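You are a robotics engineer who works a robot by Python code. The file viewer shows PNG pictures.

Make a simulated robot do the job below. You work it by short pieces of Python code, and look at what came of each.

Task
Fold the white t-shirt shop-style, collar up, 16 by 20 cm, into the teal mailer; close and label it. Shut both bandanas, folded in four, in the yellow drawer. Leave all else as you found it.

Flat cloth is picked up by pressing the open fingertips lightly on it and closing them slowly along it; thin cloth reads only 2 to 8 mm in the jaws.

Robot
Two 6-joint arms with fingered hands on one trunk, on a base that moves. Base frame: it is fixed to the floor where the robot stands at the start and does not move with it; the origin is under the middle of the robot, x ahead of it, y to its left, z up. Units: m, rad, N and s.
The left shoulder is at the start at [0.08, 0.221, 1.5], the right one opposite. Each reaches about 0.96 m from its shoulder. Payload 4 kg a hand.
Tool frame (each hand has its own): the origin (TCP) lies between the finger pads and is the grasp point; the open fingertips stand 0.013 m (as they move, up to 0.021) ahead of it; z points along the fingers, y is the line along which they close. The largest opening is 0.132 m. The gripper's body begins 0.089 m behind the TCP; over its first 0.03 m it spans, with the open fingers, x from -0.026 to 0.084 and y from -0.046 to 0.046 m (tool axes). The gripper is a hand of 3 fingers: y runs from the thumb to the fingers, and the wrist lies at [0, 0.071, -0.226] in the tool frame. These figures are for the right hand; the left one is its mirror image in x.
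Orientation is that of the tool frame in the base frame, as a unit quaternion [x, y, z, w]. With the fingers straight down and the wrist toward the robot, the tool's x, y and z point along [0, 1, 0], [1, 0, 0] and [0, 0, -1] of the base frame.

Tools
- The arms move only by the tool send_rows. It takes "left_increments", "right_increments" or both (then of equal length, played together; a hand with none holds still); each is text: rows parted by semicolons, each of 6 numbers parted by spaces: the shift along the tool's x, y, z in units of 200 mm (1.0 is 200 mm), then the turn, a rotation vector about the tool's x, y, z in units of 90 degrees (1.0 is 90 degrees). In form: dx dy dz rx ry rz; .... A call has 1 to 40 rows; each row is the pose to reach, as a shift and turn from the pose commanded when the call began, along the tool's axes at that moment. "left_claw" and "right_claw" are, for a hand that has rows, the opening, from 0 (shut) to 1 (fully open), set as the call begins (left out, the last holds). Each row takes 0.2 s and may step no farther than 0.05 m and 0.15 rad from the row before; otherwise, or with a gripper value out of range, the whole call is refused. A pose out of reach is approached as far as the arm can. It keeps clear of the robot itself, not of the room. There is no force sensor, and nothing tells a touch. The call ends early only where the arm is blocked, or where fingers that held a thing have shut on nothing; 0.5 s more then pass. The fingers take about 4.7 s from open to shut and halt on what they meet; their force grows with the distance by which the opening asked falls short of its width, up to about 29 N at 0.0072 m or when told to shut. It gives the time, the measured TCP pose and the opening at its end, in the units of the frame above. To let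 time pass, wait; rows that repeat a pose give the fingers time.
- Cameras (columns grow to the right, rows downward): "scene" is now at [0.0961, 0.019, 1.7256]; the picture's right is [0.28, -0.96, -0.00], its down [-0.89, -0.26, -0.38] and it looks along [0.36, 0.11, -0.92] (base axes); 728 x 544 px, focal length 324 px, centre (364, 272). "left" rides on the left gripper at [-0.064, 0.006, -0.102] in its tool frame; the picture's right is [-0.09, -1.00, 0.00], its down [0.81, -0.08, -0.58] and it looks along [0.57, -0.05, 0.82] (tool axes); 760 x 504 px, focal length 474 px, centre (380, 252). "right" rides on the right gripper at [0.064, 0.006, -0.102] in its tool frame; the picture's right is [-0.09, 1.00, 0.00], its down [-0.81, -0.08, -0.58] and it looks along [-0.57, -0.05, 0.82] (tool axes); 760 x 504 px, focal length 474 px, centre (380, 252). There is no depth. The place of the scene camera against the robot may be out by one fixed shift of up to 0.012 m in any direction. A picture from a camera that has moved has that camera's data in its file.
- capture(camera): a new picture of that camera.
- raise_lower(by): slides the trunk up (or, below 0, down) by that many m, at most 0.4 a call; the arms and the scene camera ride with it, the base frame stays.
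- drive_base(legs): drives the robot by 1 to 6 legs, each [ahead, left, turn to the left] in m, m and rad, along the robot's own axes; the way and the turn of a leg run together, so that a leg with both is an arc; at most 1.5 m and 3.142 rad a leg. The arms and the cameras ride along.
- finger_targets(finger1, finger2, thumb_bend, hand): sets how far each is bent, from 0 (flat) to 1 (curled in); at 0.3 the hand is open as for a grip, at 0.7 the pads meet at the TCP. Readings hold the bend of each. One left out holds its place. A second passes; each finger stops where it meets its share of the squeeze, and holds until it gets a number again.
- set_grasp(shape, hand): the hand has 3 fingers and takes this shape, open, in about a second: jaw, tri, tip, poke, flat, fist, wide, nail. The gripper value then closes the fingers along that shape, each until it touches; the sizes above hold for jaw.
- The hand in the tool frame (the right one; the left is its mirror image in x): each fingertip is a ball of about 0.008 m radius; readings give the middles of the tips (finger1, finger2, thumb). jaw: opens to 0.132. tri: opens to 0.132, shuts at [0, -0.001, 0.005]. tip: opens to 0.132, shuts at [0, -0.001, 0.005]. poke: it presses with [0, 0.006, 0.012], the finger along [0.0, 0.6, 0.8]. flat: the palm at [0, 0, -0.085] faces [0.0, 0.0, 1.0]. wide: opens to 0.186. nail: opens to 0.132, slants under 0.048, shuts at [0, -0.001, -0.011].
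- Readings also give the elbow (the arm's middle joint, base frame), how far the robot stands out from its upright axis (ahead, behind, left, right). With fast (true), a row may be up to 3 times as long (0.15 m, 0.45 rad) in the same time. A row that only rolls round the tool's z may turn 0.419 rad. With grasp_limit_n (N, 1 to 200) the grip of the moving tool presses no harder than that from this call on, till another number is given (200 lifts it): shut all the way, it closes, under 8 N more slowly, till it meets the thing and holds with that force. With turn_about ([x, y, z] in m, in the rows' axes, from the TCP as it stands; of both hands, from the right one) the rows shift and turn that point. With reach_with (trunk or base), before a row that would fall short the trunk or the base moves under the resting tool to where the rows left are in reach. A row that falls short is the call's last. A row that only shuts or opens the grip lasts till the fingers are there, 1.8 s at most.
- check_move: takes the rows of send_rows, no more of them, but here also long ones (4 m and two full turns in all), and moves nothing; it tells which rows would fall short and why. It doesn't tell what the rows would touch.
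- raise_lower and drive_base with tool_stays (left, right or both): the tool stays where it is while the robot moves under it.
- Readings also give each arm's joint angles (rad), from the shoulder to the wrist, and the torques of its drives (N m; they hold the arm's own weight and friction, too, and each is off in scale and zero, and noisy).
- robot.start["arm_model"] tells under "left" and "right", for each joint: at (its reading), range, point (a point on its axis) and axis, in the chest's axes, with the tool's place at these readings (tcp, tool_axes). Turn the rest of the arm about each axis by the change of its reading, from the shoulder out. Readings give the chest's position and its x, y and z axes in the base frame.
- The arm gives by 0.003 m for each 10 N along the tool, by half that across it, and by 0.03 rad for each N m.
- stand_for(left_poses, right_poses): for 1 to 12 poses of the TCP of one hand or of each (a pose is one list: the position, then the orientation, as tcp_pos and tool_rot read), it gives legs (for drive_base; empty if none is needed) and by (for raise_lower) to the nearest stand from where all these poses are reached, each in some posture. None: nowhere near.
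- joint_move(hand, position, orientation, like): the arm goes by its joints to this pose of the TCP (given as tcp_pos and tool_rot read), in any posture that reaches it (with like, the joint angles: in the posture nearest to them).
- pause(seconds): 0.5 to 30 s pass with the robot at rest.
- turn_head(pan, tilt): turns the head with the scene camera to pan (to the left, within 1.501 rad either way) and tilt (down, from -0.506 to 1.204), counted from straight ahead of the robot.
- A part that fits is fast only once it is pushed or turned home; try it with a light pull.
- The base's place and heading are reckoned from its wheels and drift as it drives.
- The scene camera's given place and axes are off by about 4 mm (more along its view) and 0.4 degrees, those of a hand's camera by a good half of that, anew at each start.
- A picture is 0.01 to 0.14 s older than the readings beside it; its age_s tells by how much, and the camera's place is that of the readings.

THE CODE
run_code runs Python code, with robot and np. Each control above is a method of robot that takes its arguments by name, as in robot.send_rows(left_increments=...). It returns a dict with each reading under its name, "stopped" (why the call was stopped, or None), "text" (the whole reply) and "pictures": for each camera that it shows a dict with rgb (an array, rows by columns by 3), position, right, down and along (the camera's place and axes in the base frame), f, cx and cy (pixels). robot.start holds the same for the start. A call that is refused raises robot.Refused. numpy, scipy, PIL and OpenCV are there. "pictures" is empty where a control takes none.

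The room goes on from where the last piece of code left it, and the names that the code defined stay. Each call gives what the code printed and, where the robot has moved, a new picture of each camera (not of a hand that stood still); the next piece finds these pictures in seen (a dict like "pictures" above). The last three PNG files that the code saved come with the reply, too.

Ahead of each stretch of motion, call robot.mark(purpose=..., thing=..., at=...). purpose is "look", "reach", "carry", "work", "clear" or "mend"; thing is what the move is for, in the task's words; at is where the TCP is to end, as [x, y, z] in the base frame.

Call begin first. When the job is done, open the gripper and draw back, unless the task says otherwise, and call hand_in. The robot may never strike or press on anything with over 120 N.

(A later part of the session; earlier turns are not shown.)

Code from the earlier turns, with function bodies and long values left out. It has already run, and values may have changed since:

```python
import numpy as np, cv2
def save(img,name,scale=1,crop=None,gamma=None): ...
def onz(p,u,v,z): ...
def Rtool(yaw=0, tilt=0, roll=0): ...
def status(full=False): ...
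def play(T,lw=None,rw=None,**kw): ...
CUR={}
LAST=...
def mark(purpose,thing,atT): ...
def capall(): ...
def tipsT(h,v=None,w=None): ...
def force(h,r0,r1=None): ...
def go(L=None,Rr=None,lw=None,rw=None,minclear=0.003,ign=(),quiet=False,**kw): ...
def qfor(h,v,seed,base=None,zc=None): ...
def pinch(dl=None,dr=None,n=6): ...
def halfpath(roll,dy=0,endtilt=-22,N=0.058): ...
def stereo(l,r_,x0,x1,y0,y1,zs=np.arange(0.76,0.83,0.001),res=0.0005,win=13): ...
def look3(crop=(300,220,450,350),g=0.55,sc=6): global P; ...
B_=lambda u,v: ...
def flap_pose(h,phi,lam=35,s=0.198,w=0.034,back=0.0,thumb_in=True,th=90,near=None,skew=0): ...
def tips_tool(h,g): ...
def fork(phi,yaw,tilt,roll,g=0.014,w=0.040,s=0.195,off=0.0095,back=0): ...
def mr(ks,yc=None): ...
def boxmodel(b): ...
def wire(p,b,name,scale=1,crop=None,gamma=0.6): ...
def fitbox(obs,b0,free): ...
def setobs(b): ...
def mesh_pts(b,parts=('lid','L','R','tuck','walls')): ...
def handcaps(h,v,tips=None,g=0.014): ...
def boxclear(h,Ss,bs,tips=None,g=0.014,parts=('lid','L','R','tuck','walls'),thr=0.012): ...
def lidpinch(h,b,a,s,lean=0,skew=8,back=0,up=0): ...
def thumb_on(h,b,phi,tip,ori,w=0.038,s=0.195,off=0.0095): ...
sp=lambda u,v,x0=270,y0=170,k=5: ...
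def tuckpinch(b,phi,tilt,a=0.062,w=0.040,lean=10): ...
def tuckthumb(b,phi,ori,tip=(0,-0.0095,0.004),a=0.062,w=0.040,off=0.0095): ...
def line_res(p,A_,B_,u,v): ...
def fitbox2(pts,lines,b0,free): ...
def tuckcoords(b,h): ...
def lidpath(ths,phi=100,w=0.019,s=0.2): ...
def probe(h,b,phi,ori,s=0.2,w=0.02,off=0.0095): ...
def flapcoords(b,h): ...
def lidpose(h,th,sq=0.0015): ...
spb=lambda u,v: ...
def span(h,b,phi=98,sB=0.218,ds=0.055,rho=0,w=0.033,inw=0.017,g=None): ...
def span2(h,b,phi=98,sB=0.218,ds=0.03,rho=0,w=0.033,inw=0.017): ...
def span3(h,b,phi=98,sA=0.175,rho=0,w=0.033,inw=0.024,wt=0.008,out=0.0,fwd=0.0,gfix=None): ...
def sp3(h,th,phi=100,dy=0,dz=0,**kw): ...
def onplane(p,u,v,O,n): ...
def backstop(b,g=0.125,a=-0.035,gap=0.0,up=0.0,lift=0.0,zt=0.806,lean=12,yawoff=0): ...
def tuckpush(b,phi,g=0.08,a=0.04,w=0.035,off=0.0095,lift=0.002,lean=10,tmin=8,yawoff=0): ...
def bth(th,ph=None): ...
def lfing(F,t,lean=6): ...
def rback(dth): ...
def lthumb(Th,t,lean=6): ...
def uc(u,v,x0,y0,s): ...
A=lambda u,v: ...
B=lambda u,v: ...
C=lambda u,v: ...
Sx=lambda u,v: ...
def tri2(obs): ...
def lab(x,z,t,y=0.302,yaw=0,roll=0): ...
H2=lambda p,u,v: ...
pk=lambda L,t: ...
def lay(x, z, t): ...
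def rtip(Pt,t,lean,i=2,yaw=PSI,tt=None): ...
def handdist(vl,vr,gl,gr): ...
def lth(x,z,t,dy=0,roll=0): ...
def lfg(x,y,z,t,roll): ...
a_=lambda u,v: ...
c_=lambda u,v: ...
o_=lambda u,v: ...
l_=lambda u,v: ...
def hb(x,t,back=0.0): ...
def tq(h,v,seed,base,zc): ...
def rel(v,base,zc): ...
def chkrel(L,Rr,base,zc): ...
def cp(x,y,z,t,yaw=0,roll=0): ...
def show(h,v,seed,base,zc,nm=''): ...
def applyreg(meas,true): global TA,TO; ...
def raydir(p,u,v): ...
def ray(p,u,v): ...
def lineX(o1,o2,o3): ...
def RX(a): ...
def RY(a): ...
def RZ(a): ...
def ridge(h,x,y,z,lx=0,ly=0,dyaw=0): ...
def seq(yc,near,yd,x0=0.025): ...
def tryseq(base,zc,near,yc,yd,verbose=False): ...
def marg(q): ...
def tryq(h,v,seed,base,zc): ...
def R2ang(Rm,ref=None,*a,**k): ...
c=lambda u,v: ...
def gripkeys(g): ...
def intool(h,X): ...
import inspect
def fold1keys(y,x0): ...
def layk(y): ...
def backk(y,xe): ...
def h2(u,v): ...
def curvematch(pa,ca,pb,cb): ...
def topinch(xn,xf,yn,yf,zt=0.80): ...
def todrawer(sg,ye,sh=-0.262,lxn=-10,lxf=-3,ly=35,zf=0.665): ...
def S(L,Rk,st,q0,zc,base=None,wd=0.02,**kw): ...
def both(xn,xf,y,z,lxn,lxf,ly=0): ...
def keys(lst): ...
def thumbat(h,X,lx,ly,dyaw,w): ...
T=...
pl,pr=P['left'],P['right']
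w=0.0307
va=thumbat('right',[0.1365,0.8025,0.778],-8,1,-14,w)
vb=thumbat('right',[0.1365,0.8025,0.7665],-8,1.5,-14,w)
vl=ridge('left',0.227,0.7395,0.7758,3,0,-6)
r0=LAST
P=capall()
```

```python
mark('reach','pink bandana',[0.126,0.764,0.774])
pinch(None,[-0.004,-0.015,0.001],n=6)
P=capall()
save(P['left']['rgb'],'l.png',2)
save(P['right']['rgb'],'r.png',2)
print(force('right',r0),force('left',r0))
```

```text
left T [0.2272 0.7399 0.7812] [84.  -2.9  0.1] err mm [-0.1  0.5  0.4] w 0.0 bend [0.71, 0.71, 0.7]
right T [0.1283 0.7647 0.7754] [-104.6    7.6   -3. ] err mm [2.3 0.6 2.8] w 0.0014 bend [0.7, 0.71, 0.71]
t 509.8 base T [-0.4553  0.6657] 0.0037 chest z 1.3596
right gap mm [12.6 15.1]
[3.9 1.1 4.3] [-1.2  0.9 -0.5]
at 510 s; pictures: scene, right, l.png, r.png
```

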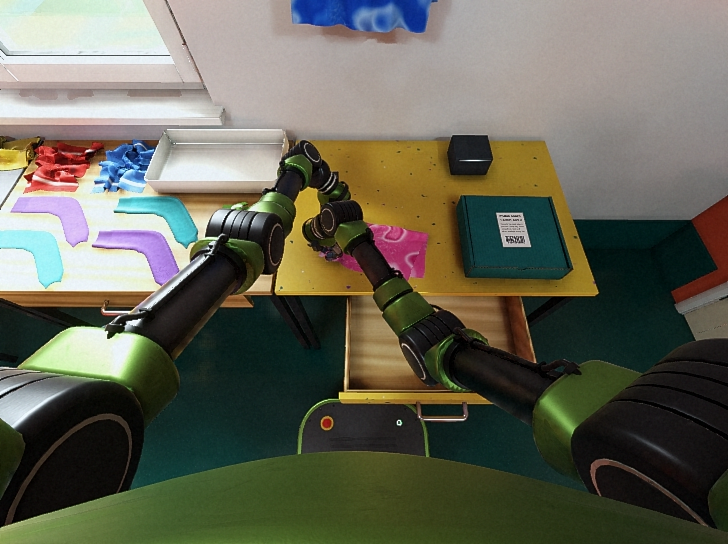

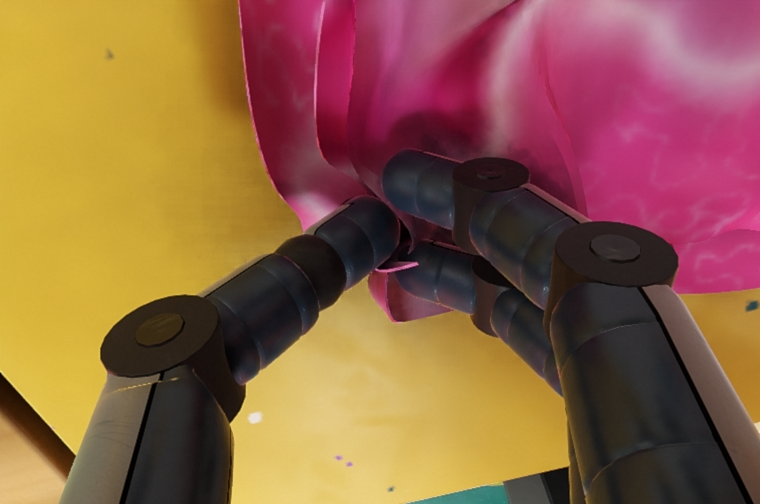

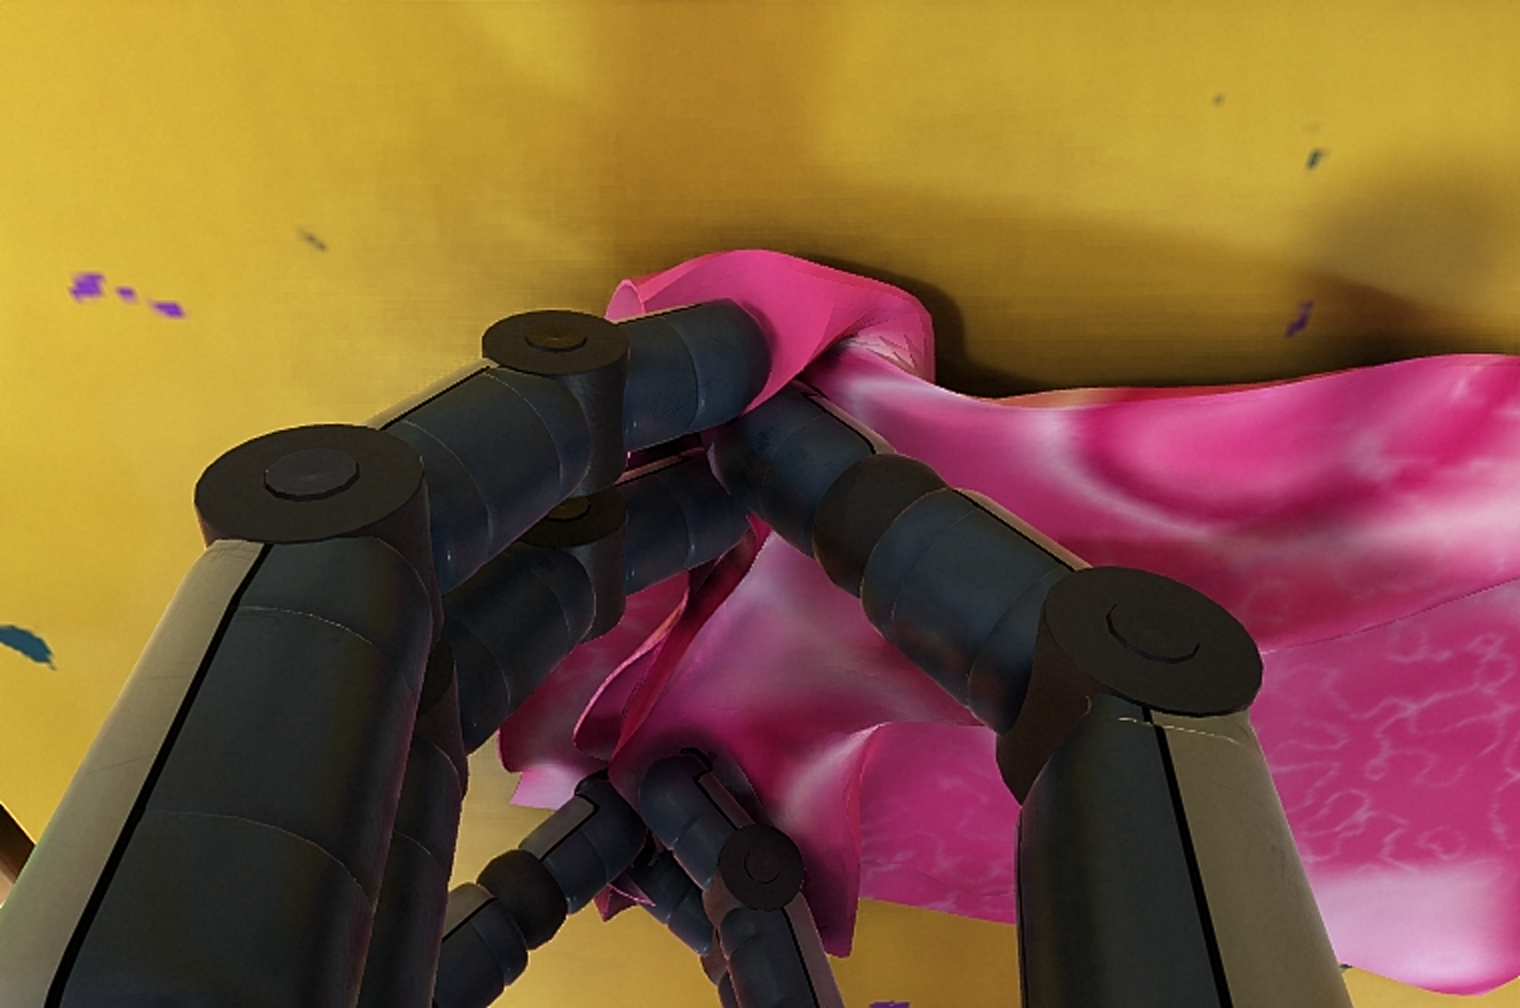

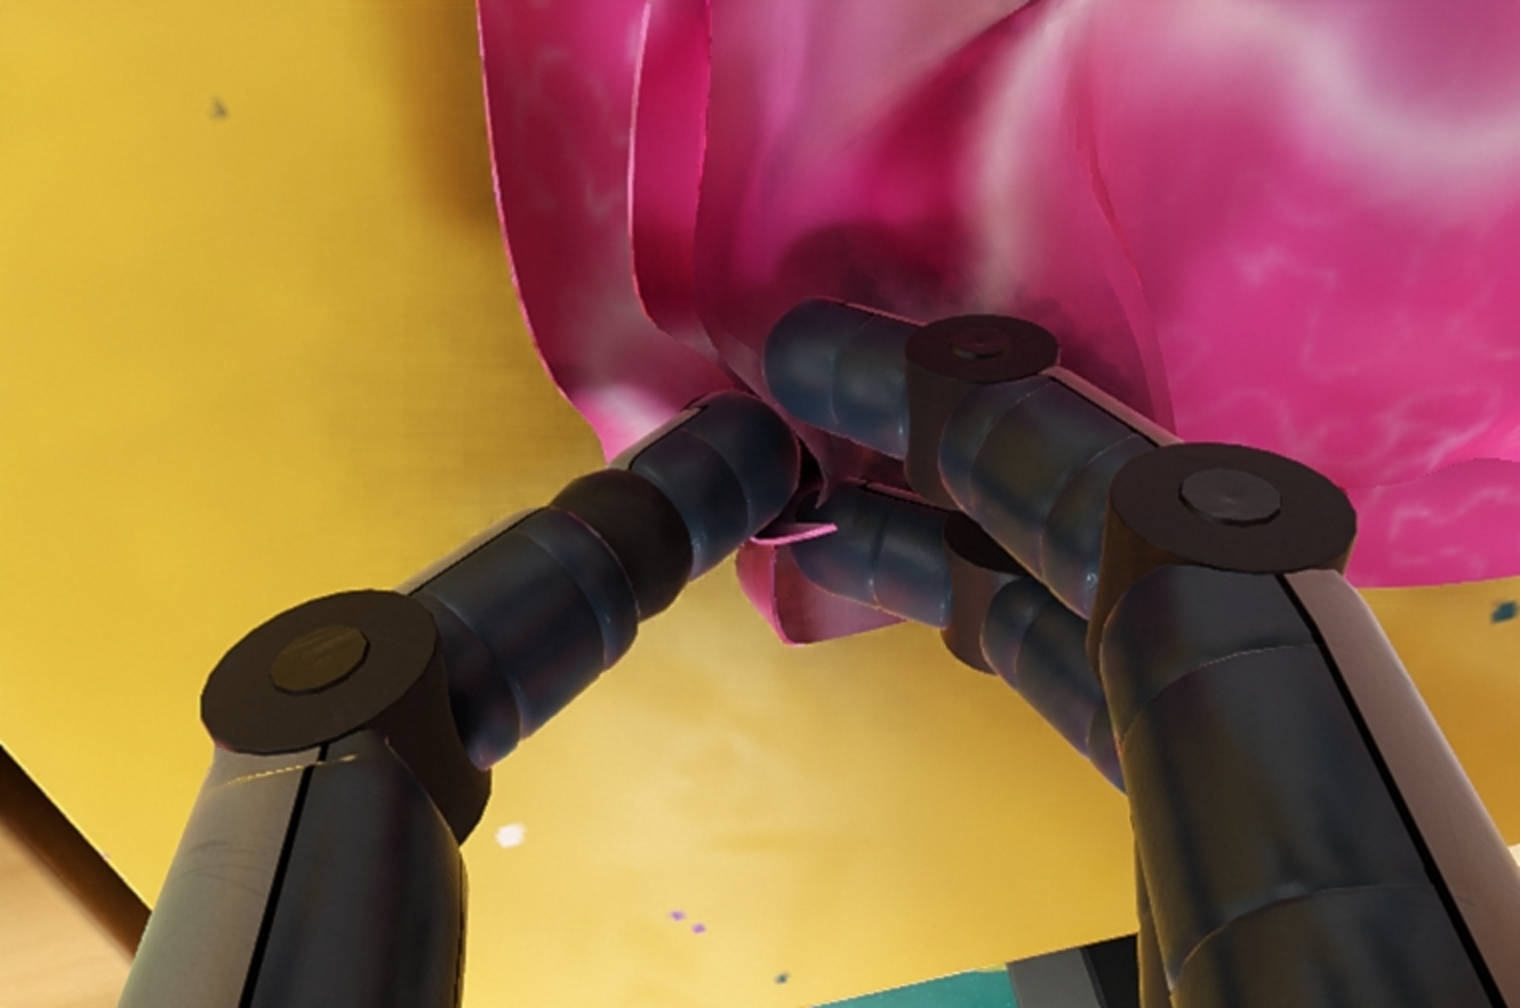

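```python
mark('carry','pink bandana',[0.172,0.74,0.81])
L=[ridge('left',0.2265,0.7395,0.784,3,0,-6),ridge('left',0.222,0.733,0.808,1,0,-6)]
Rk=[ridge('right',0.128,0.7635,0.780,-8,1,-14),ridge('right',0.121,0.753,0.808,-9,0,-11)]
go(L,Rk,n=[2,3],ign=('table',))
P=capall()
save(P['left']['rgb'],'l.png',2)
save(P['right']['rgb'],'r.png',2)
```

```text
rows 5
  left {'err': 0.0, 'marg': 0.413, 'dq': 0.115, 'j4': 0.448, 'at': (0, 4)} q [-0.14  0.72  0.    0.79  0.7  -1.51  1.56]
  right {'err': 0.0, 'marg': 0.81, 'dq': 0.061, 'j4': 1.211, 'at': (1, 7)} q [-0.5   0.35  0.    1.38  0.47 -1.19  2.16]
  clear {'arms': (0.008, 4, 'palm', 'cam')}
left T [0.2214 0.734  0.8137] [84.  -0.9  0.1] err mm [-0.7  1.   0.7] w 0.0 bend [0.71, 0.71, 0.7]
right T [0.1208 0.7526 0.8125] [-101.6    8.5   -1.8] err mm [ 0.6 -0.5 -0.4] w 0.0 bend [0.69, 0.68, 0.71]
t 511.7 base T [-0.4553  0.6657] 0.0037 chest z 1.3595
at 512 s; pictures: scene, right, left, l.png, r.png
```

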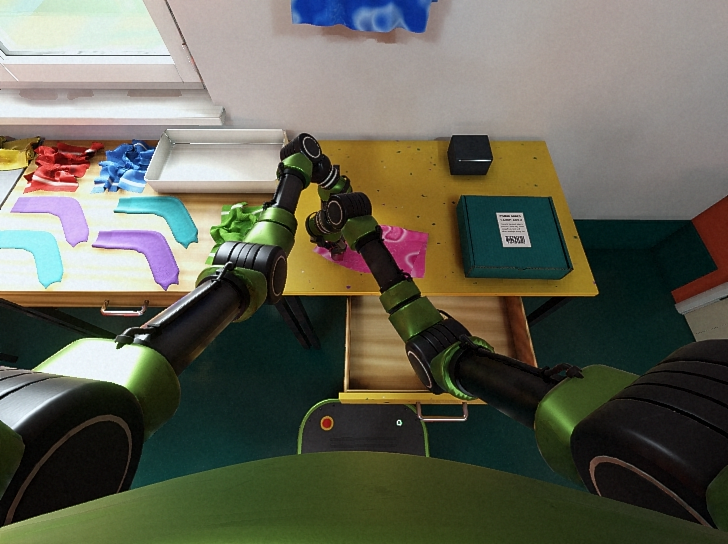

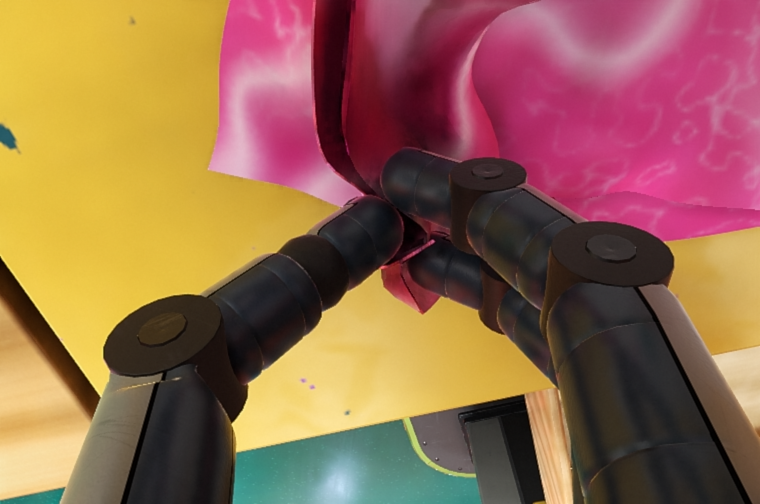

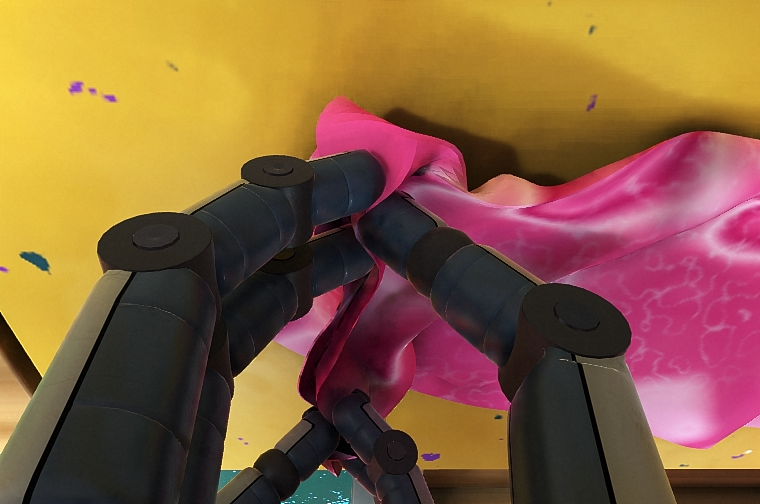

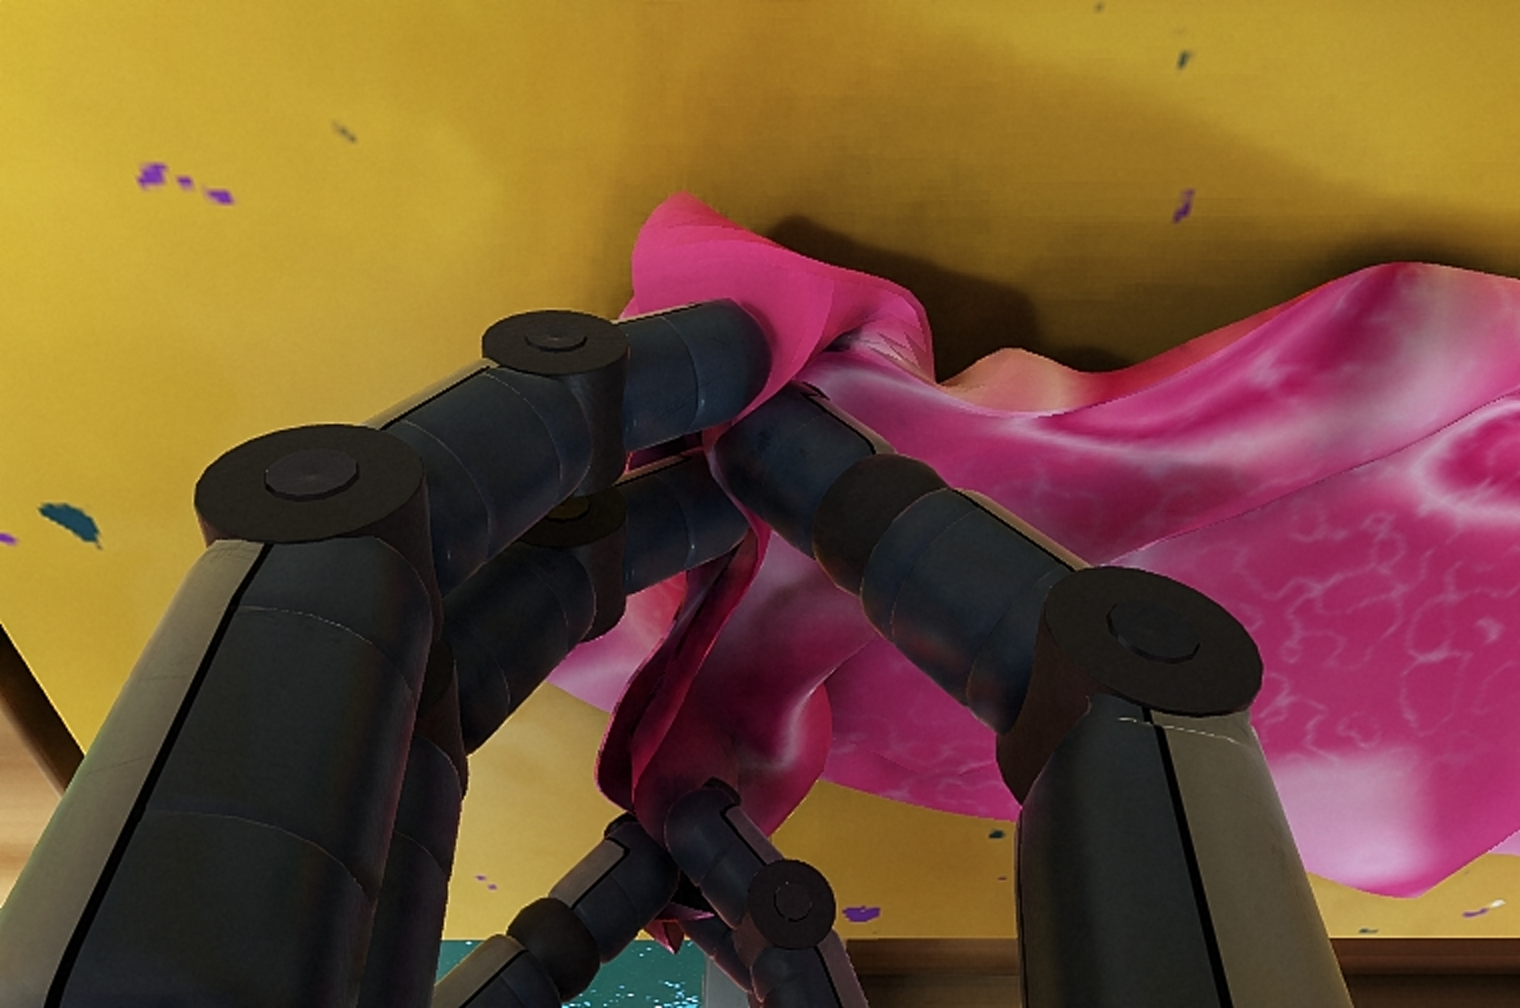

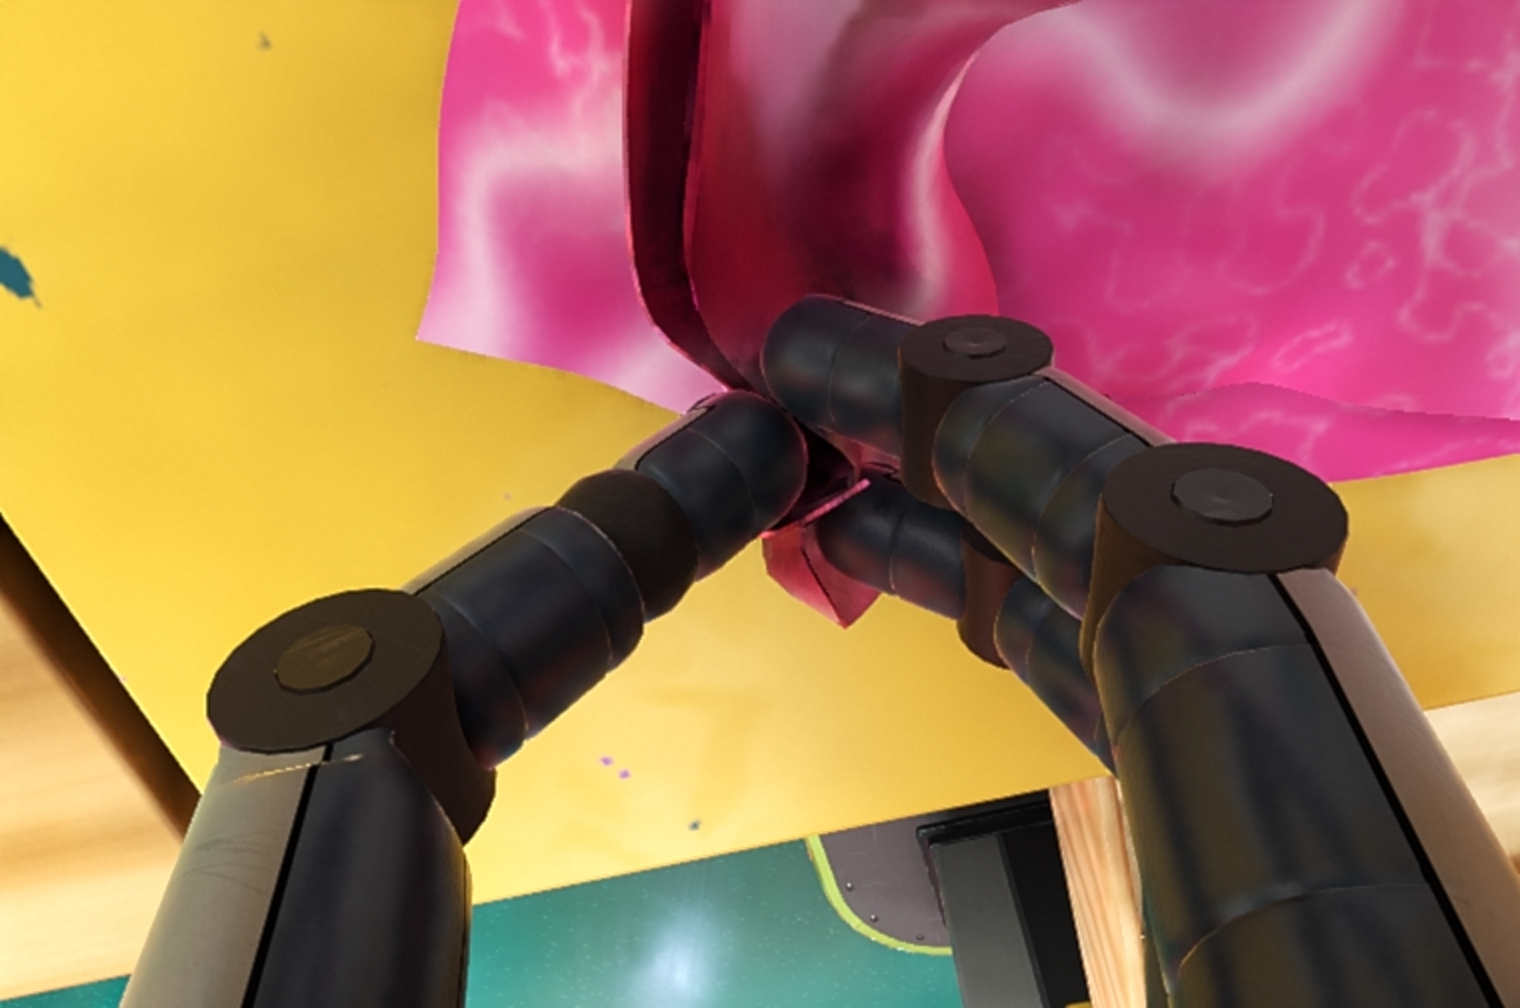

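```python
pl,pr=P['left'],P['right']
print('lower corner',np.round(onz(pr,*h2(416,338),0.762),4),[np.round(onz(pr,*h2(*uv),0.762),4) for uv in[(438,200),(460,0),(680,410)]])
print(curvematch(pr,[h2(500,358),h2(600,382),h2(680,410)],pl,[h2(552,680),h2(612,712)]))
st={h:CUR[h].copy() for h in CUR}
for by in(0.666,0.76,0.85):
  for (ly,dyaw,lyf) in((50,-10,0),(50,-10,25),(50,20,10),(50,35,10)):
    b=np.array([-0.4553,by,0.0])
    vl=ridge('left',0.21,0.735,0.86,0,lyf,-6); vn=ridge('right',0.14,0.765,0.787,-8,ly,dyaw)
    print('== base y',by,'ly',ly,'dyaw',dyaw,'lyf',lyf,np.round(vn,3))
    try: S([vl],[vn],st,None,1.3595,base=b,wd=0.02)
    except Exception as e: print(e)
```

```text
lower corner [0.1406 0.8108 0.762 ] [array([0.1607, 0.7972, 0.762 ]), array([0.186 , 0.7816, 0.762 ]), array([0.1152, 0.771 , 0.762 ])]
[(np.float64(56.0), array([0.138, 0.784, 0.777])), (np.float64(4.9), array([0.124, 0.782, 0.761])), (np.float64(0.0), array([0.115, 0.771, 0.761]))]
== base y 0.666 ly 50 dyaw -10 lyf 0 [  0.14    0.769   0.79  -96.409   0.305 -50.466]
rows 10
  left {'err': 0.0, 'marg': 0.342, 'dq': 0.039, 'j4': 0.813, 'at': (9, 6)} q [-0.14  0.63  0.    1.08  0.7  -1.67  1.69]
  right {'err': 0.052, 'marg': 0.003, 'dq': 0.65, 'j4': 0.038, 'at': (6, 4)} q [-0.73  1.05  0.    0.04 -0.19 -1.17  2.45]
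  clear {'arms': (-0.056, 9, 'fore', 'fore')}
== base y 0.666 ly 50 dyaw -10 lyf 25 [  0.14    0.769   0.79  -96.409   0.305 -50.466]
rows 10
  left {'err': 0.0, 'marg': 0.335, 'dq': 0.057, 'j4': 0.807, 'at': (9, 6)} q [ 0.02  0.66  0.    0.89  1.13 -1.67  1.5 ]
  right {'err': 0.052, 'marg': 0.003, 'dq': 0.65, 'j4': 0.038, 'at': (6, 4)} q [-0.73  1.05  0.    0.04 -0.19 -1.17  2.45]
  clear {'arms': (-0.036, 5, 'fore', 'wrist')}
== base y 0.666 ly 50 dyaw 20 lyf 10 [  0.138   0.768   0.79  -76.186  22.969 -46.263]
rows 10
  left {'err': 0.0, 'marg': 0.343, 'dq': 0.033, 'j4': 0.811, 'at': (9, 6)} q [-0.07  0.63  0.    1.04  0.88 -1.66  1.63]
  right {'err': 0.0, 'marg': 0.366, 'dq': 0.161, 'j4': 0.401, 'at': (9, 4)} q [-0.78  0.84  0.    0.4  -0.21 -1.22  1.97]
  clear {'arms': (-0.025, 5, 'fore', 'wrist'), 'table': (0.06, 9, 'right', 'palm')}
== base y 0.666 ly 50 dyaw 35 lyf 10 [  0.137   0.768   0.79  -63.823  33.306 -40.392]
rows 11
  left {'err': 0.0, 'marg': 0.343, 'dq': 0.03, 'j4': 0.809, 'at': (10, 6)} q [-0.07  0.63  0.    1.04  0.88 -1.66  1.63]
  right {'err': 0.0, 'marg': 0.647, 'dq': 0.079, 'j4': 0.818, 'at': (10, 6)} q [-0.78  0.61  0.    0.82 -0.19 -1.36  1.67]
  clear {'arms': (-0.015, 6, 'fore', 'wrist'), 'table': (0.06, 10, 'right', 'palm')}
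== base y 0.76 ly 50 dyaw -10 lyf 0 [  0.14    0.769   0.79  -96.409   0.305 -50.466]
rows 10
  left {'err': 0.0, 'marg': 0.481, 'dq': 0.196, 'j4': 0.619, 'at': (9, 6)} q [-0.29  0.71  0.    0.96  0.69 -1.53  1.77]
  right {'err': 0.0, 'marg': 0.169, 'dq': 0.331, 'j4': 0.204, 'at': (9, 4)} q [-0.62  0.94  0.    0.2  -0.21 -1.2   2.35]
  clear {'arms': (-0.035, 9, 'fore', 'fore'), 'table': (0.06, 9, 'right', 'palm')}
== base y 0.76 ly 50 dyaw -10 lyf 25 [  0.14    0.769   0.79  -96.409   0.305 -50.466]
rows 10
  left {'err': 0.0, 'marg': 0.484, 'dq': 0.195, 'j4': 0.62, 'at': (9, 6)} q [-0.14  0.68  0.    0.85  1.14 -1.52  1.55]
  right {'err': 0.0, 'marg': 0.169, 'dq': 0.331, 'j4': 0.204, 'at': (9, 4)} q [-0.62  0.94  0.    0.2  -0.21 -1.2   2.35]
  clear {'arms': (-0.026, 6, 'fore', 'wrist'), 'table': (0.06, 9, 'right', 'palm')}
== base y 0.76 ly 50 dyaw 20 lyf 10 [  0.138   0.768   0.79  -76.186  22.969 -46.263]
rows 10
  left {'err': 0.0, 'marg': 0.486, 'dq': 0.196, 'j4': 0.619, 'at': (9, 6)} q [-0.22  0.69  0.    0.95  0.87 -1.52  1.7 ]
  right {'err': 0.0, 'marg': 0.547, 'dq': 0.155, 'j4': 1.002, 'at': (9, 6)} q [-0.66  0.5   0.    1.   -0.19 -1.46  1.79]
  clear {'arms': (-0.008, 5, 'fore', 'wrist'), 'table': (0.06, 9, 'right', 'palm')}
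== base y 0.76 ly 50 dyaw 35 lyf 10 [  0.137   0.768   0.79  -63.823  33.306 -40.392]
rows 11
  left {'err': 0.0, 'marg': 0.486, 'dq': 0.199, 'j4': 0.616, 'at': (10, 6)} q [-0.22  0.69  0.    0.95  0.87 -1.52  1.7 ]
  right {'err': 0.0, 'marg': 0.529, 'dq': 0.17, 'j4': 1.188, 'at': (10, 6)} q [-0.65  0.39  0.    1.19 -0.17 -1.48  1.52]
  clear {'arms': (0.006, 6, 'fore', 'wrist'), 'table': (0.06, 10, 'right', 'palm')}
== base y 0.85 ly 50 dyaw -10 lyf 0 [  0.14    0.769   0.79  -96.409   0.305 -50.466]
rows 10
  left {'err': 0.027, 'marg': 0.25, 'dq': 0.48, 'j4': 0.285, 'at': (2, 4)} q [-0.42  0.85  0.    0.69  0.68 -1.35  1.8 ]
  right {'err': 0.0, 'marg': 0.494, 'dq': 0.341, 'j4': 0.882, 'at': (6, 6)} q [-0.49  0.58  0.    0.88 -0.2  -1.48  2.16]
  clear {'arms': (-0.006, 0, 'palm', 'cam'), 'table': (0.06, 9, 'right', 'palm')}
== base y 0.85 ly 50 dyaw -10 lyf 25 [  0.14    0.769   0.79  -96.409   0.305 -50.466]
rows 10
  left {'err': 0.911, 'marg': 0.0, 'dq': 3.969, 'j4': 0.035, 'at': (2, 4)} q [-0.26  1.2   0.    0.04  1.23 -1.25 -3.  ]
  right {'err': 0.0, 'marg': 0.494, 'dq': 0.341, 'j4': 0.882, 'at': (6, 6)} q [-0.49  0.58  0.    0.88 -0.2  -1.48  2.16]
  clear {'arms': (-0.005, 0, 'palm', 'cam'), 'table': (0.06, 9, 'right', 'palm')}
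== base y 0.85 ly 50 dyaw 20 lyf 10 [  0.138   0.768   0.79  -76.186  22.969 -46.263]
rows 10
  left {'err': 0.055, 'marg': 0.177, 'dq': 0.48, 'j4': 0.212, 'at': (2, 4)} q [-0.36  0.8   0.    0.73  0.86 -1.35  1.71]
  right {'err': 0.0, 'marg': 0.484, 'dq': 0.342, 'j4': 1.258, 'at': (9, 6)} q [-0.51  0.34  0.    1.26 -0.18 -1.52  1.64]
  clear {'arms': (-0.003, 0, 'palm', 'cam'), 'table': (0.06, 9, 'right', 'palm')}
== base y 0.85 ly 50 dyaw 35 lyf 10 [  0.137   0.768   0.79  -63.823  33.306 -40.392]
rows 11
  left {'err': 0.028, 'marg': 0.229, 'dq': 0.48, 'j4': 0.264, 'at': (3, 4)} q [-0.36  0.8   0.    0.73  0.86 -1.35  1.71]
  right {'err': 0.0, 'marg': 0.49, 'dq': 0.347, 'j4': 1.4, 'at': (10, 6)} q [-0.5   0.24  0.    1.4  -0.15 -1.52  1.36]
  clear {'arms': (-0.002, 0, 'palm', 'cam'), 'table': (0.06, 10, 'right', 'palm')}
at 512 s; pictures: none, as the robot has not moved
```

```python
def nearpose(X,psi,beta,gam,ref=(0,0,0)):
    """cloth frame: short edge s at heading psi; long direction l hangs at beta from horizontal (0: flat, pointing to the right of s; 90: straight down); tool z at gam from s toward l"""
    s=np.array([np.cos(np.radians(psi)),np.sin(np.radians(psi)),0]); r=np.array([s[1],-s[0],0])
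    l=np.cos(np.radians(beta))*r+np.sin(np.radians(beta))*np.array([0,0,-1.]); n=np.cross(l,s)
    z=np.cos(np.radians(gam))*s+np.sin(np.radians(gam))*l; y=n; x=np.cross(y,z)
    Rm=np.c_[x,y,z]
    return Rm
def Rpose(X,Rm,ref): return np.r_[np.array(X)-Rm@[0,0,0.005],R2ang(Rm,ref)]
print(np.round(Rtool(0,70,0),2),np.round(nearpose(0,22,0,22),2))
for a in[(22,0,22),(30,45,30),(45,90,35),(90,90,38),(90,60,32)]:
    print(a,np.round(R2ang(nearpose(0,*a),[0,60,0]),1))
print(np.round(Rtool(0,0,30),2))
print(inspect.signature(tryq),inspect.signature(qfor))
print([ (j['range']) for j in robot.start['arm_model']['right']['joints']] if 'joints' in robot.start['arm_model']['right'] else robot.start['arm_model']['right'])
```

```text
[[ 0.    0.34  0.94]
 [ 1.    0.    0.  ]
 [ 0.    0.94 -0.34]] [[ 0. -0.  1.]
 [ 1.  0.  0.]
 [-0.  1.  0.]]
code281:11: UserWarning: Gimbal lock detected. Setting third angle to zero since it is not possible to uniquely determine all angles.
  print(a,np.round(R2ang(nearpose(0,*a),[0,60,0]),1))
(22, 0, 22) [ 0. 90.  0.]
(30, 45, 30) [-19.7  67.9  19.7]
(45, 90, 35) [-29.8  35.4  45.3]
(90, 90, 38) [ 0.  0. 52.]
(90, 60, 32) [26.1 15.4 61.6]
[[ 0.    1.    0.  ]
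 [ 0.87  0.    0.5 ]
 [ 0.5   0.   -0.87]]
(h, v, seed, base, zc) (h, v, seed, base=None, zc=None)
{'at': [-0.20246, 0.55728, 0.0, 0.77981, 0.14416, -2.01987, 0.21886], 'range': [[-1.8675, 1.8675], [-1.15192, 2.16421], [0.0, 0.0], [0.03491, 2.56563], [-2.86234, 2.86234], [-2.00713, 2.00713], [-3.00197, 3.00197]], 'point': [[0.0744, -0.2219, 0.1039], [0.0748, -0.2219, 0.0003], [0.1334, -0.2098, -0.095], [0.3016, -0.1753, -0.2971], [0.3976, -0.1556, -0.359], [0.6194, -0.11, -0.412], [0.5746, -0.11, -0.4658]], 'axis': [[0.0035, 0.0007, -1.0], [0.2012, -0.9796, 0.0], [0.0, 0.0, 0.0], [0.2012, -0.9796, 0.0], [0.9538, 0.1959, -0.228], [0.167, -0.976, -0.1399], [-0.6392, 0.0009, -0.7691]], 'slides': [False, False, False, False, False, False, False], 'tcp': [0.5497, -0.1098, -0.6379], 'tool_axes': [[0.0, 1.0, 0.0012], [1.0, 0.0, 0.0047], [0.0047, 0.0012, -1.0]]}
at 512 s; pictures: none, as the robot has not moved
```

```python
import warnings; warnings.filterwarnings('ignore')
def NP(X,psi,beta,gam,ref=(0,40,30)): return Rpose(X,nearpose(0,psi,beta,gam),list(ref))
def pair(c,psi,z,beta,gam,dyaw,lx=0,ly=0,sp=0.108,dz=0):
    s=np.array([np.cos(np.radians(psi)),np.sin(np.radians(psi))])
    f=np.array(c)+sp*s
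    return ridge('left',f[0],f[1],z+dz,lx,ly,dyaw),NP([c[0],c[1],z],psi,beta,gam)
def KK(lst): return [k[0] for k in lst],[k[1] for k in lst]
st={h:CUR[h].copy() for h in CUR}; zc=1.3596
print('drag')
st,q=S([ridge('left',0.227,0.7395,0.776,3,0,-6),ridge('left',0.16,0.76,0.776,1,0,8),ridge('left',0.085,0.752,0.776,-2,0,22)],[ridge('right',0.137,0.755,0.767,-14,0,-15),ridge('right',0.068,0.745,0.767,-15,0,5),ridge('right',0.0,0.717,0.767,-16,0,22)],st,None,zc,wd=0)
print('regrip')
st,q=S([st['left']]*4,[ridge('right',-0.02,0.71,0.80,-22,0,25),[-0.06,0.71,0.80,-35,45,10],cp(-0.06,0.715,0.775,68,-5),cp(-0.005,0.715,0.785,68,-5)],st,q,zc,wd=0.03)
st1,q1=dict(st),q
print('lift')
st,q=S(*KK([pair((0.0,0.68),22,0.85,50,27,22),pair((0.02,0.62),30,0.93,85,33,25,-8)]),st,q,zc,wd=0)
for h in st: st[h]=st[h]+[0,0,0.14,0,0,0]
zc+=0.14
print('turn')
st,q=S(*KK([pair((-0.02,0.58),45,1.085,90,35,30,-15),pair((-0.10,0.54),75,1.07,90,30,35,-25),pair((-0.16,0.525),90,1.0,90,30,35,-25)]),st,q,zc,wd=0)
for h in st: st[h]=st[h]-[0,0,0.05,0,0,0]
zc-=0.05
print('fold')
st,q=S(*KK([pair((-0.10,0.525),90,0.875,100,32,35,-15),pair((-0.035,0.525),90,0.80,90,34,35,-10),pair((-0.10,0.525),90,0.72,70,34,35,-12),pair((-0.16,0.525),90,0.675,60,32,35,-15)]),st,q,zc,wd=0.016)
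```

```text
drag
rows 9
  left {'err': 0.0, 'marg': 0.376, 'dq': 0.27, 'j4': 0.411, 'at': (1, 4)} q [-0.17  0.13  0.    1.59  0.58 -1.34  2.09]
  right {'err': 0.0, 'marg': 0.619, 'dq': 0.116, 'j4': 1.253, 'at': (8, 6)} q [-0.49  0.01  0.    1.69  0.68 -1.39  1.56]
  clear {'arms': (0.005, 8, 'palm', 'cam'), 'dleft': (0.036, 8, 'right', 'f')}
regrip
rows 19
  left {'err': 0.0, 'marg': 0.672, 'dq': 0.0, 'j4': 1.593, 'at': (0, 6)} q [-0.17  0.13  0.    1.59  0.58 -1.34  2.09]
  right {'err': 0.0, 'marg': 0.578, 'dq': 0.136, 'j4': 1.712, 'at': (7, 4)} q [-0.97 -0.16  0.    1.71 -0.39 -1.24  1.09]
  clear {'arms': (0.017, 0, 'neck', 'cam'), 'dfront': (0.067, 15, 'right', 'palm'), 'dleft': (0.027, 15, 'right', 'th')}
lift
rows 13
  left {'err': 0.0, 'marg': 0.489, 'dq': 0.036, 'j4': 1.602, 'at': (12, 6)} q [-0.36  0.3   0.    1.82  0.38 -1.52  2.42]
  right {'err': 0.0, 'marg': 0.355, 'dq': 0.214, 'j4': 1.745, 'at': (11, 4)} q [-0.1  -0.31  0.    2.21  0.97 -1.4   0.81]
  clear {'arms': (0.066, 0, 'elbow', 'wrist'), 'dleft': (0.042, 0, 'right', 'th')}
turn
rows 14
  left {'err': 0.065, 'marg': 0.0, 'dq': 0.09, 'j4': 1.862, 'at': (11, 7)} q [-1.22 -0.27  0.    2.2  -0.51 -1.31  3.  ]
  right {'err': 0.375, 'marg': 0.0, 'dq': 0.189, 'j4': 2.031, 'at': (5, 6)} q [ 0.67 -0.16  0.    2.03  0.93 -2.01 -0.24]
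  clear {'arms': (0.045, 6, 'th', 'th')}
fold
rows 13
  left {'err': 0.177, 'marg': 0.0, 'dq': 0.166, 'j4': 1.357, 'at': (0, 7)} q [-1.1  -0.18  0.    1.36 -0.56 -0.56  3.  ]
  right {'err': 0.346, 'marg': 0.0, 'dq': 0.188, 'j4': 0.931, 'at': (0, 6)} q [ 0.5  -0.08  0.    0.93  0.41 -1.6  -1.27]
  clear {'arms': (0.06, 12, 'th', 'f'), 'table': (0.051, 7, 'right', 'palm'), 'box': (0.041, 6, 'right', 'neck'), 'dfront': (0.008, 12, 'right', 'palm'), 'handle': (0.04, 12, 'right', 'palm'), 'dleft': (0.023, 11, 'left', 'f'), 'dfloor': (0.017, 12, 'right', 'th')}
at 512 s; pictures: none, as the robot has not moved
```

```python
st={h:CUR[h].copy() for h in CUR}; zc=1.3596
print('drag')
st,q=S([ridge('left',0.227,0.7395,0.776,3,0,-6),ridge('left',0.16,0.76,0.776,1,0,8),ridge('left',0.085,0.752,0.776,-2,0,22)],[ridge('right',0.137,0.755,0.767,-15,0,-15),ridge('right',0.068,0.745,0.767,-17,0,5),ridge('right',0.0,0.717,0.767,-19,0,22)],st,None,zc,wd=0)
for yw in(-20,-30):
    print('regrip',yw)
    st1,q1=S([st['left']]*4,[ridge('right',-0.02,0.71,0.80,-24,0,25),[-0.055,0.725,0.80,-45,42,0],cp(-0.06,0.745,0.775,66,yw),cp(-0.005,0.72,0.785,66,yw)],st,q,zc,wd=0.03)
rf=(-60,40,-20)
def pair(c,psi,z,beta,gam,dyaw,lx=0,ly=0,sp=0.108,dz=0):
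    s=np.array([np.cos(np.radians(psi)),np.sin(np.radians(psi))])
    f=np.array(c)+sp*s
    return ridge('left',f[0],f[1],z+dz,lx,ly,dyaw),NP([c[0],c[1],z],psi,beta,gam,rf)
print('lift')
st,q=S(*KK([pair((0.005,0.69),20,0.85,55,50,20),pair((0.02,0.64),12,0.93,85,50,12,-8)]),st1,q1,zc,wd=0)
for h in st: st[h]=st[h]+[0,0,0.15,0,0,0]
zc+=0.15
print('carry')
st,q=S(*KK([pair((-0.07,0.63),4,1.085,90,50,4,-14),pair((-0.16,0.63),0,1.08,90,50,0,-20),pair((-0.185,0.63),0,1.04,90,55,0,-16)]),st,q,zc,wd=0)
for h in st: st[h]=st[h]-[0,0,0.08,0,0,0]
zc-=0.08
print('fold',zc)
st,q=S(*KK([pair((-0.192,0.55),0,0.875,95,62,0,-10,-3),pair((-0.195,0.47),0,0.80,92,68,0,-6,-3),pair((-0.195,0.535),0,0.72,72,78,0,-3,16),pair((-0.195,0.595),0,0.668,55,82,0,-2,33)]),st,q,zc,wd=0.016)
print(st)
```

```text
drag
rows 9
  left {'err': 0.0, 'marg': 0.378, 'dq': 0.269, 'j4': 0.413, 'at': (1, 4)} q [-0.17  0.13  0.    1.59  0.58 -1.34  2.09]
  right {'err': 0.0, 'marg': 0.667, 'dq': 0.122, 'j4': 1.263, 'at': (8, 6)} q [-0.49 -0.02  0.    1.71  0.68 -1.34  1.52]
  clear {'arms': (0.011, 0, 'palm', 'cam'), 'dleft': (0.036, 8, 'right', 'f')}
regrip -20
rows 15
  left {'err': 0.0, 'marg': 0.672, 'dq': 0.0, 'j4': 1.593, 'at': (0, 6)} q [-0.17  0.13  0.    1.59  0.58 -1.34  2.09]
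  right {'err': 0.0, 'marg': 0.619, 'dq': 0.13, 'j4': 1.728, 'at': (4, 4)} q [-0.94 -0.18  0.    1.74 -0.27 -1.1   1.22]
  clear {'arms': (0.024, 0, 'neck', 'cam'), 'dfront': (0.076, 11, 'right', 'palm'), 'dleft': (0.041, 14, 'right', 'th')}
regrip -30
rows 14
  left {'err': 0.0, 'marg': 0.672, 'dq': 0.0, 'j4': 1.593, 'at': (0, 6)} q [-0.17  0.13  0.    1.59  0.58 -1.34  2.09]
  right {'err': 0.0, 'marg': 0.62, 'dq': 0.143, 'j4': 1.737, 'at': (4, 4)} q [-0.92 -0.21  0.    1.75 -0.22 -0.97  1.32]
  clear {'arms': (0.024, 0, 'neck', 'cam'), 'dfront': (0.078, 10, 'right', 'palm'), 'dleft': (0.044, 13, 'right', 'th')}
lift
rows 13
  left {'err': 0.0, 'marg': 0.423, 'dq': 0.037, 'j4': 1.598, 'at': (12, 6)} q [-0.34  0.36  0.    1.74  0.52 -1.58  2.22]
  right {'err': 0.0, 'marg': 0.298, 'dq': 0.151, 'j4': 1.771, 'at': (12, 4)} q [-0.4  -0.2   0.    2.27  0.52 -1.35  1.56]
  clear {'arms': (0.056, 8, 'fore', 'cam'), 'dleft': (0.056, 0, 'right', 'th')}
carry
rows 8
  left {'err': 0.0, 'marg': 0.291, 'dq': 0.107, 'j4': 1.804, 'at': (5, 4)} q [-0.67 -0.15  0.    2.23  0.39 -1.43  2.21]
  right {'err': 0.0, 'marg': 0.012, 'dq': 0.243, 'j4': 2.315, 'at': (5, 4)} q [-1.12 -0.71  0.    2.48 -0.15 -0.9   2.5 ]
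  clear {'arms': (0.025, 7, 'neck', 'cam')}
fold 1.4295999999999998
rows 14
  left {'err': 0.0, 'marg': 0.397, 'dq': 0.269, 'j4': 0.94, 'at': (0, 4)} q [-0.37  0.01  0.    0.94  1.54 -1.09  0.99]
  right {'err': 0.0, 'marg': 0.103, 'dq': 0.463, 'j4': 1.418, 'at': (0, 4)} q [-0.99 -0.21  0.    1.42 -0.04 -1.08  2.5 ]
  clear {'arms': (0.004, 13, 'palm', 'cam'), 'table': (0.007, 13, 'left', 'cam'), 'dfront': (0.008, 13, 'right', 'palm'), 'handle': (0.068, 10, 'right', 'f'), 'dleft': (0.01, 13, 'right', 'palm'), 'dfloor': (0.007, 13, 'left', 'f')}
{'left': array([ -0.0872,   0.5977,   0.6722,  90.    ,   2.    , -33.    ]), 'right': array([ -0.1957,   0.5978,   0.6721, -90.    ,   8.    , -35.    ])}
at 512 s; pictures: none, as the robot has not moved
```

```python
mark('mend','pink bandana',[0.06,0.745,0.778])
r0=LAST
go([ridge('left',0.225,0.738,0.785,2,0,-6),ridge('left',0.225,0.739,0.775,2,0,-6)],[ridge('right',0.133,0.758,0.783,-15,2,-14),ridge('right',0.134,0.758,0.7685,-15,3,-14)],n=[2,3],ign=('table',))
print(force('right',r0))
P=capall(); pr=P['right']
save(pr['rgb'],'r0.png',1)
go([ridge('left',0.19,0.752,0.775,1,0,1),ridge('left',0.15,0.76,0.775,0,0,9)],[ridge('right',0.097,0.756,0.7685,-16,3,-4),ridge('right',0.058,0.747,0.7685,-17,3,7)],n=[4,4],ign=('table',))
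print(force('right',r0))
P=capall()
save(P['left']['rgb'],'l.png',2)
save(P['right']['rgb'],'r.png',2)
```

```text
rows 5
  left {'err': 0.0, 'marg': 0.48, 'dq': 0.118, 'j4': 0.515, 'at': (4, 4)} q [-0.13  0.81  0.    0.51  0.71 -1.4   1.45]
  right {'err': 0.0, 'marg': 0.815, 'dq': 0.076, 'j4': 1.243, 'at': (1, 7)} q [-0.55  0.36  0.    1.24  0.34 -1.    2.18]
  clear {'arms': (0.011, 0, 'palm', 'cam')}
left T [0.2247 0.7397 0.7811] [84. -2.  0.] err mm [-0.5  0.7  1.1] w 0.0 bend [0.71, 0.71, 0.7]
right T [0.1339 0.7589 0.7752] [-104.6   14.    -6.4] err mm [1.1 0.3 1.9] w 0.0005 bend [0.7, 0.69, 0.71]
t 513.4 base T [-0.4553  0.6657] 0.0037 chest z 1.3596
[-4.9 -2.9  7.8]
rows 8
  left {'err': 0.0, 'marg': 0.54, 'dq': 0.128, 'j4': 0.623, 'at': (4, 6)} q [-0.11  0.37  0.    1.26  0.68 -1.45  1.82]
  right {'err': 0.0, 'marg': 0.818, 'dq': 0.057, 'j4': 1.269, 'at': (7, 6)} q [-0.56  0.15  0.    1.53  0.51 -1.19  1.83]
  clear {'arms': (0.012, 0, 'palm', 'cam'), 'dleft': (0.071, 7, 'right', 'f')}
left T [0.1502 0.7601 0.7806] [98.8 -0.2 -0.1] err mm [0.2 0.1 0.6] w 0.0 bend [0.71, 0.71, 0.7]
right T [0.058  0.7474 0.7746] [-83.3  17.2  -0.8] err mm [1.4 0.3 1.3] w 0.0005 bend [0.7, 0.7, 0.72]
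t 516.4 base T [-0.4553  0.6657] 0.0037 chest z 1.3596
[4.  2.8 3. ]
at 516 s; pictures: scene, right, left, r0.png, l.png, r.png
```

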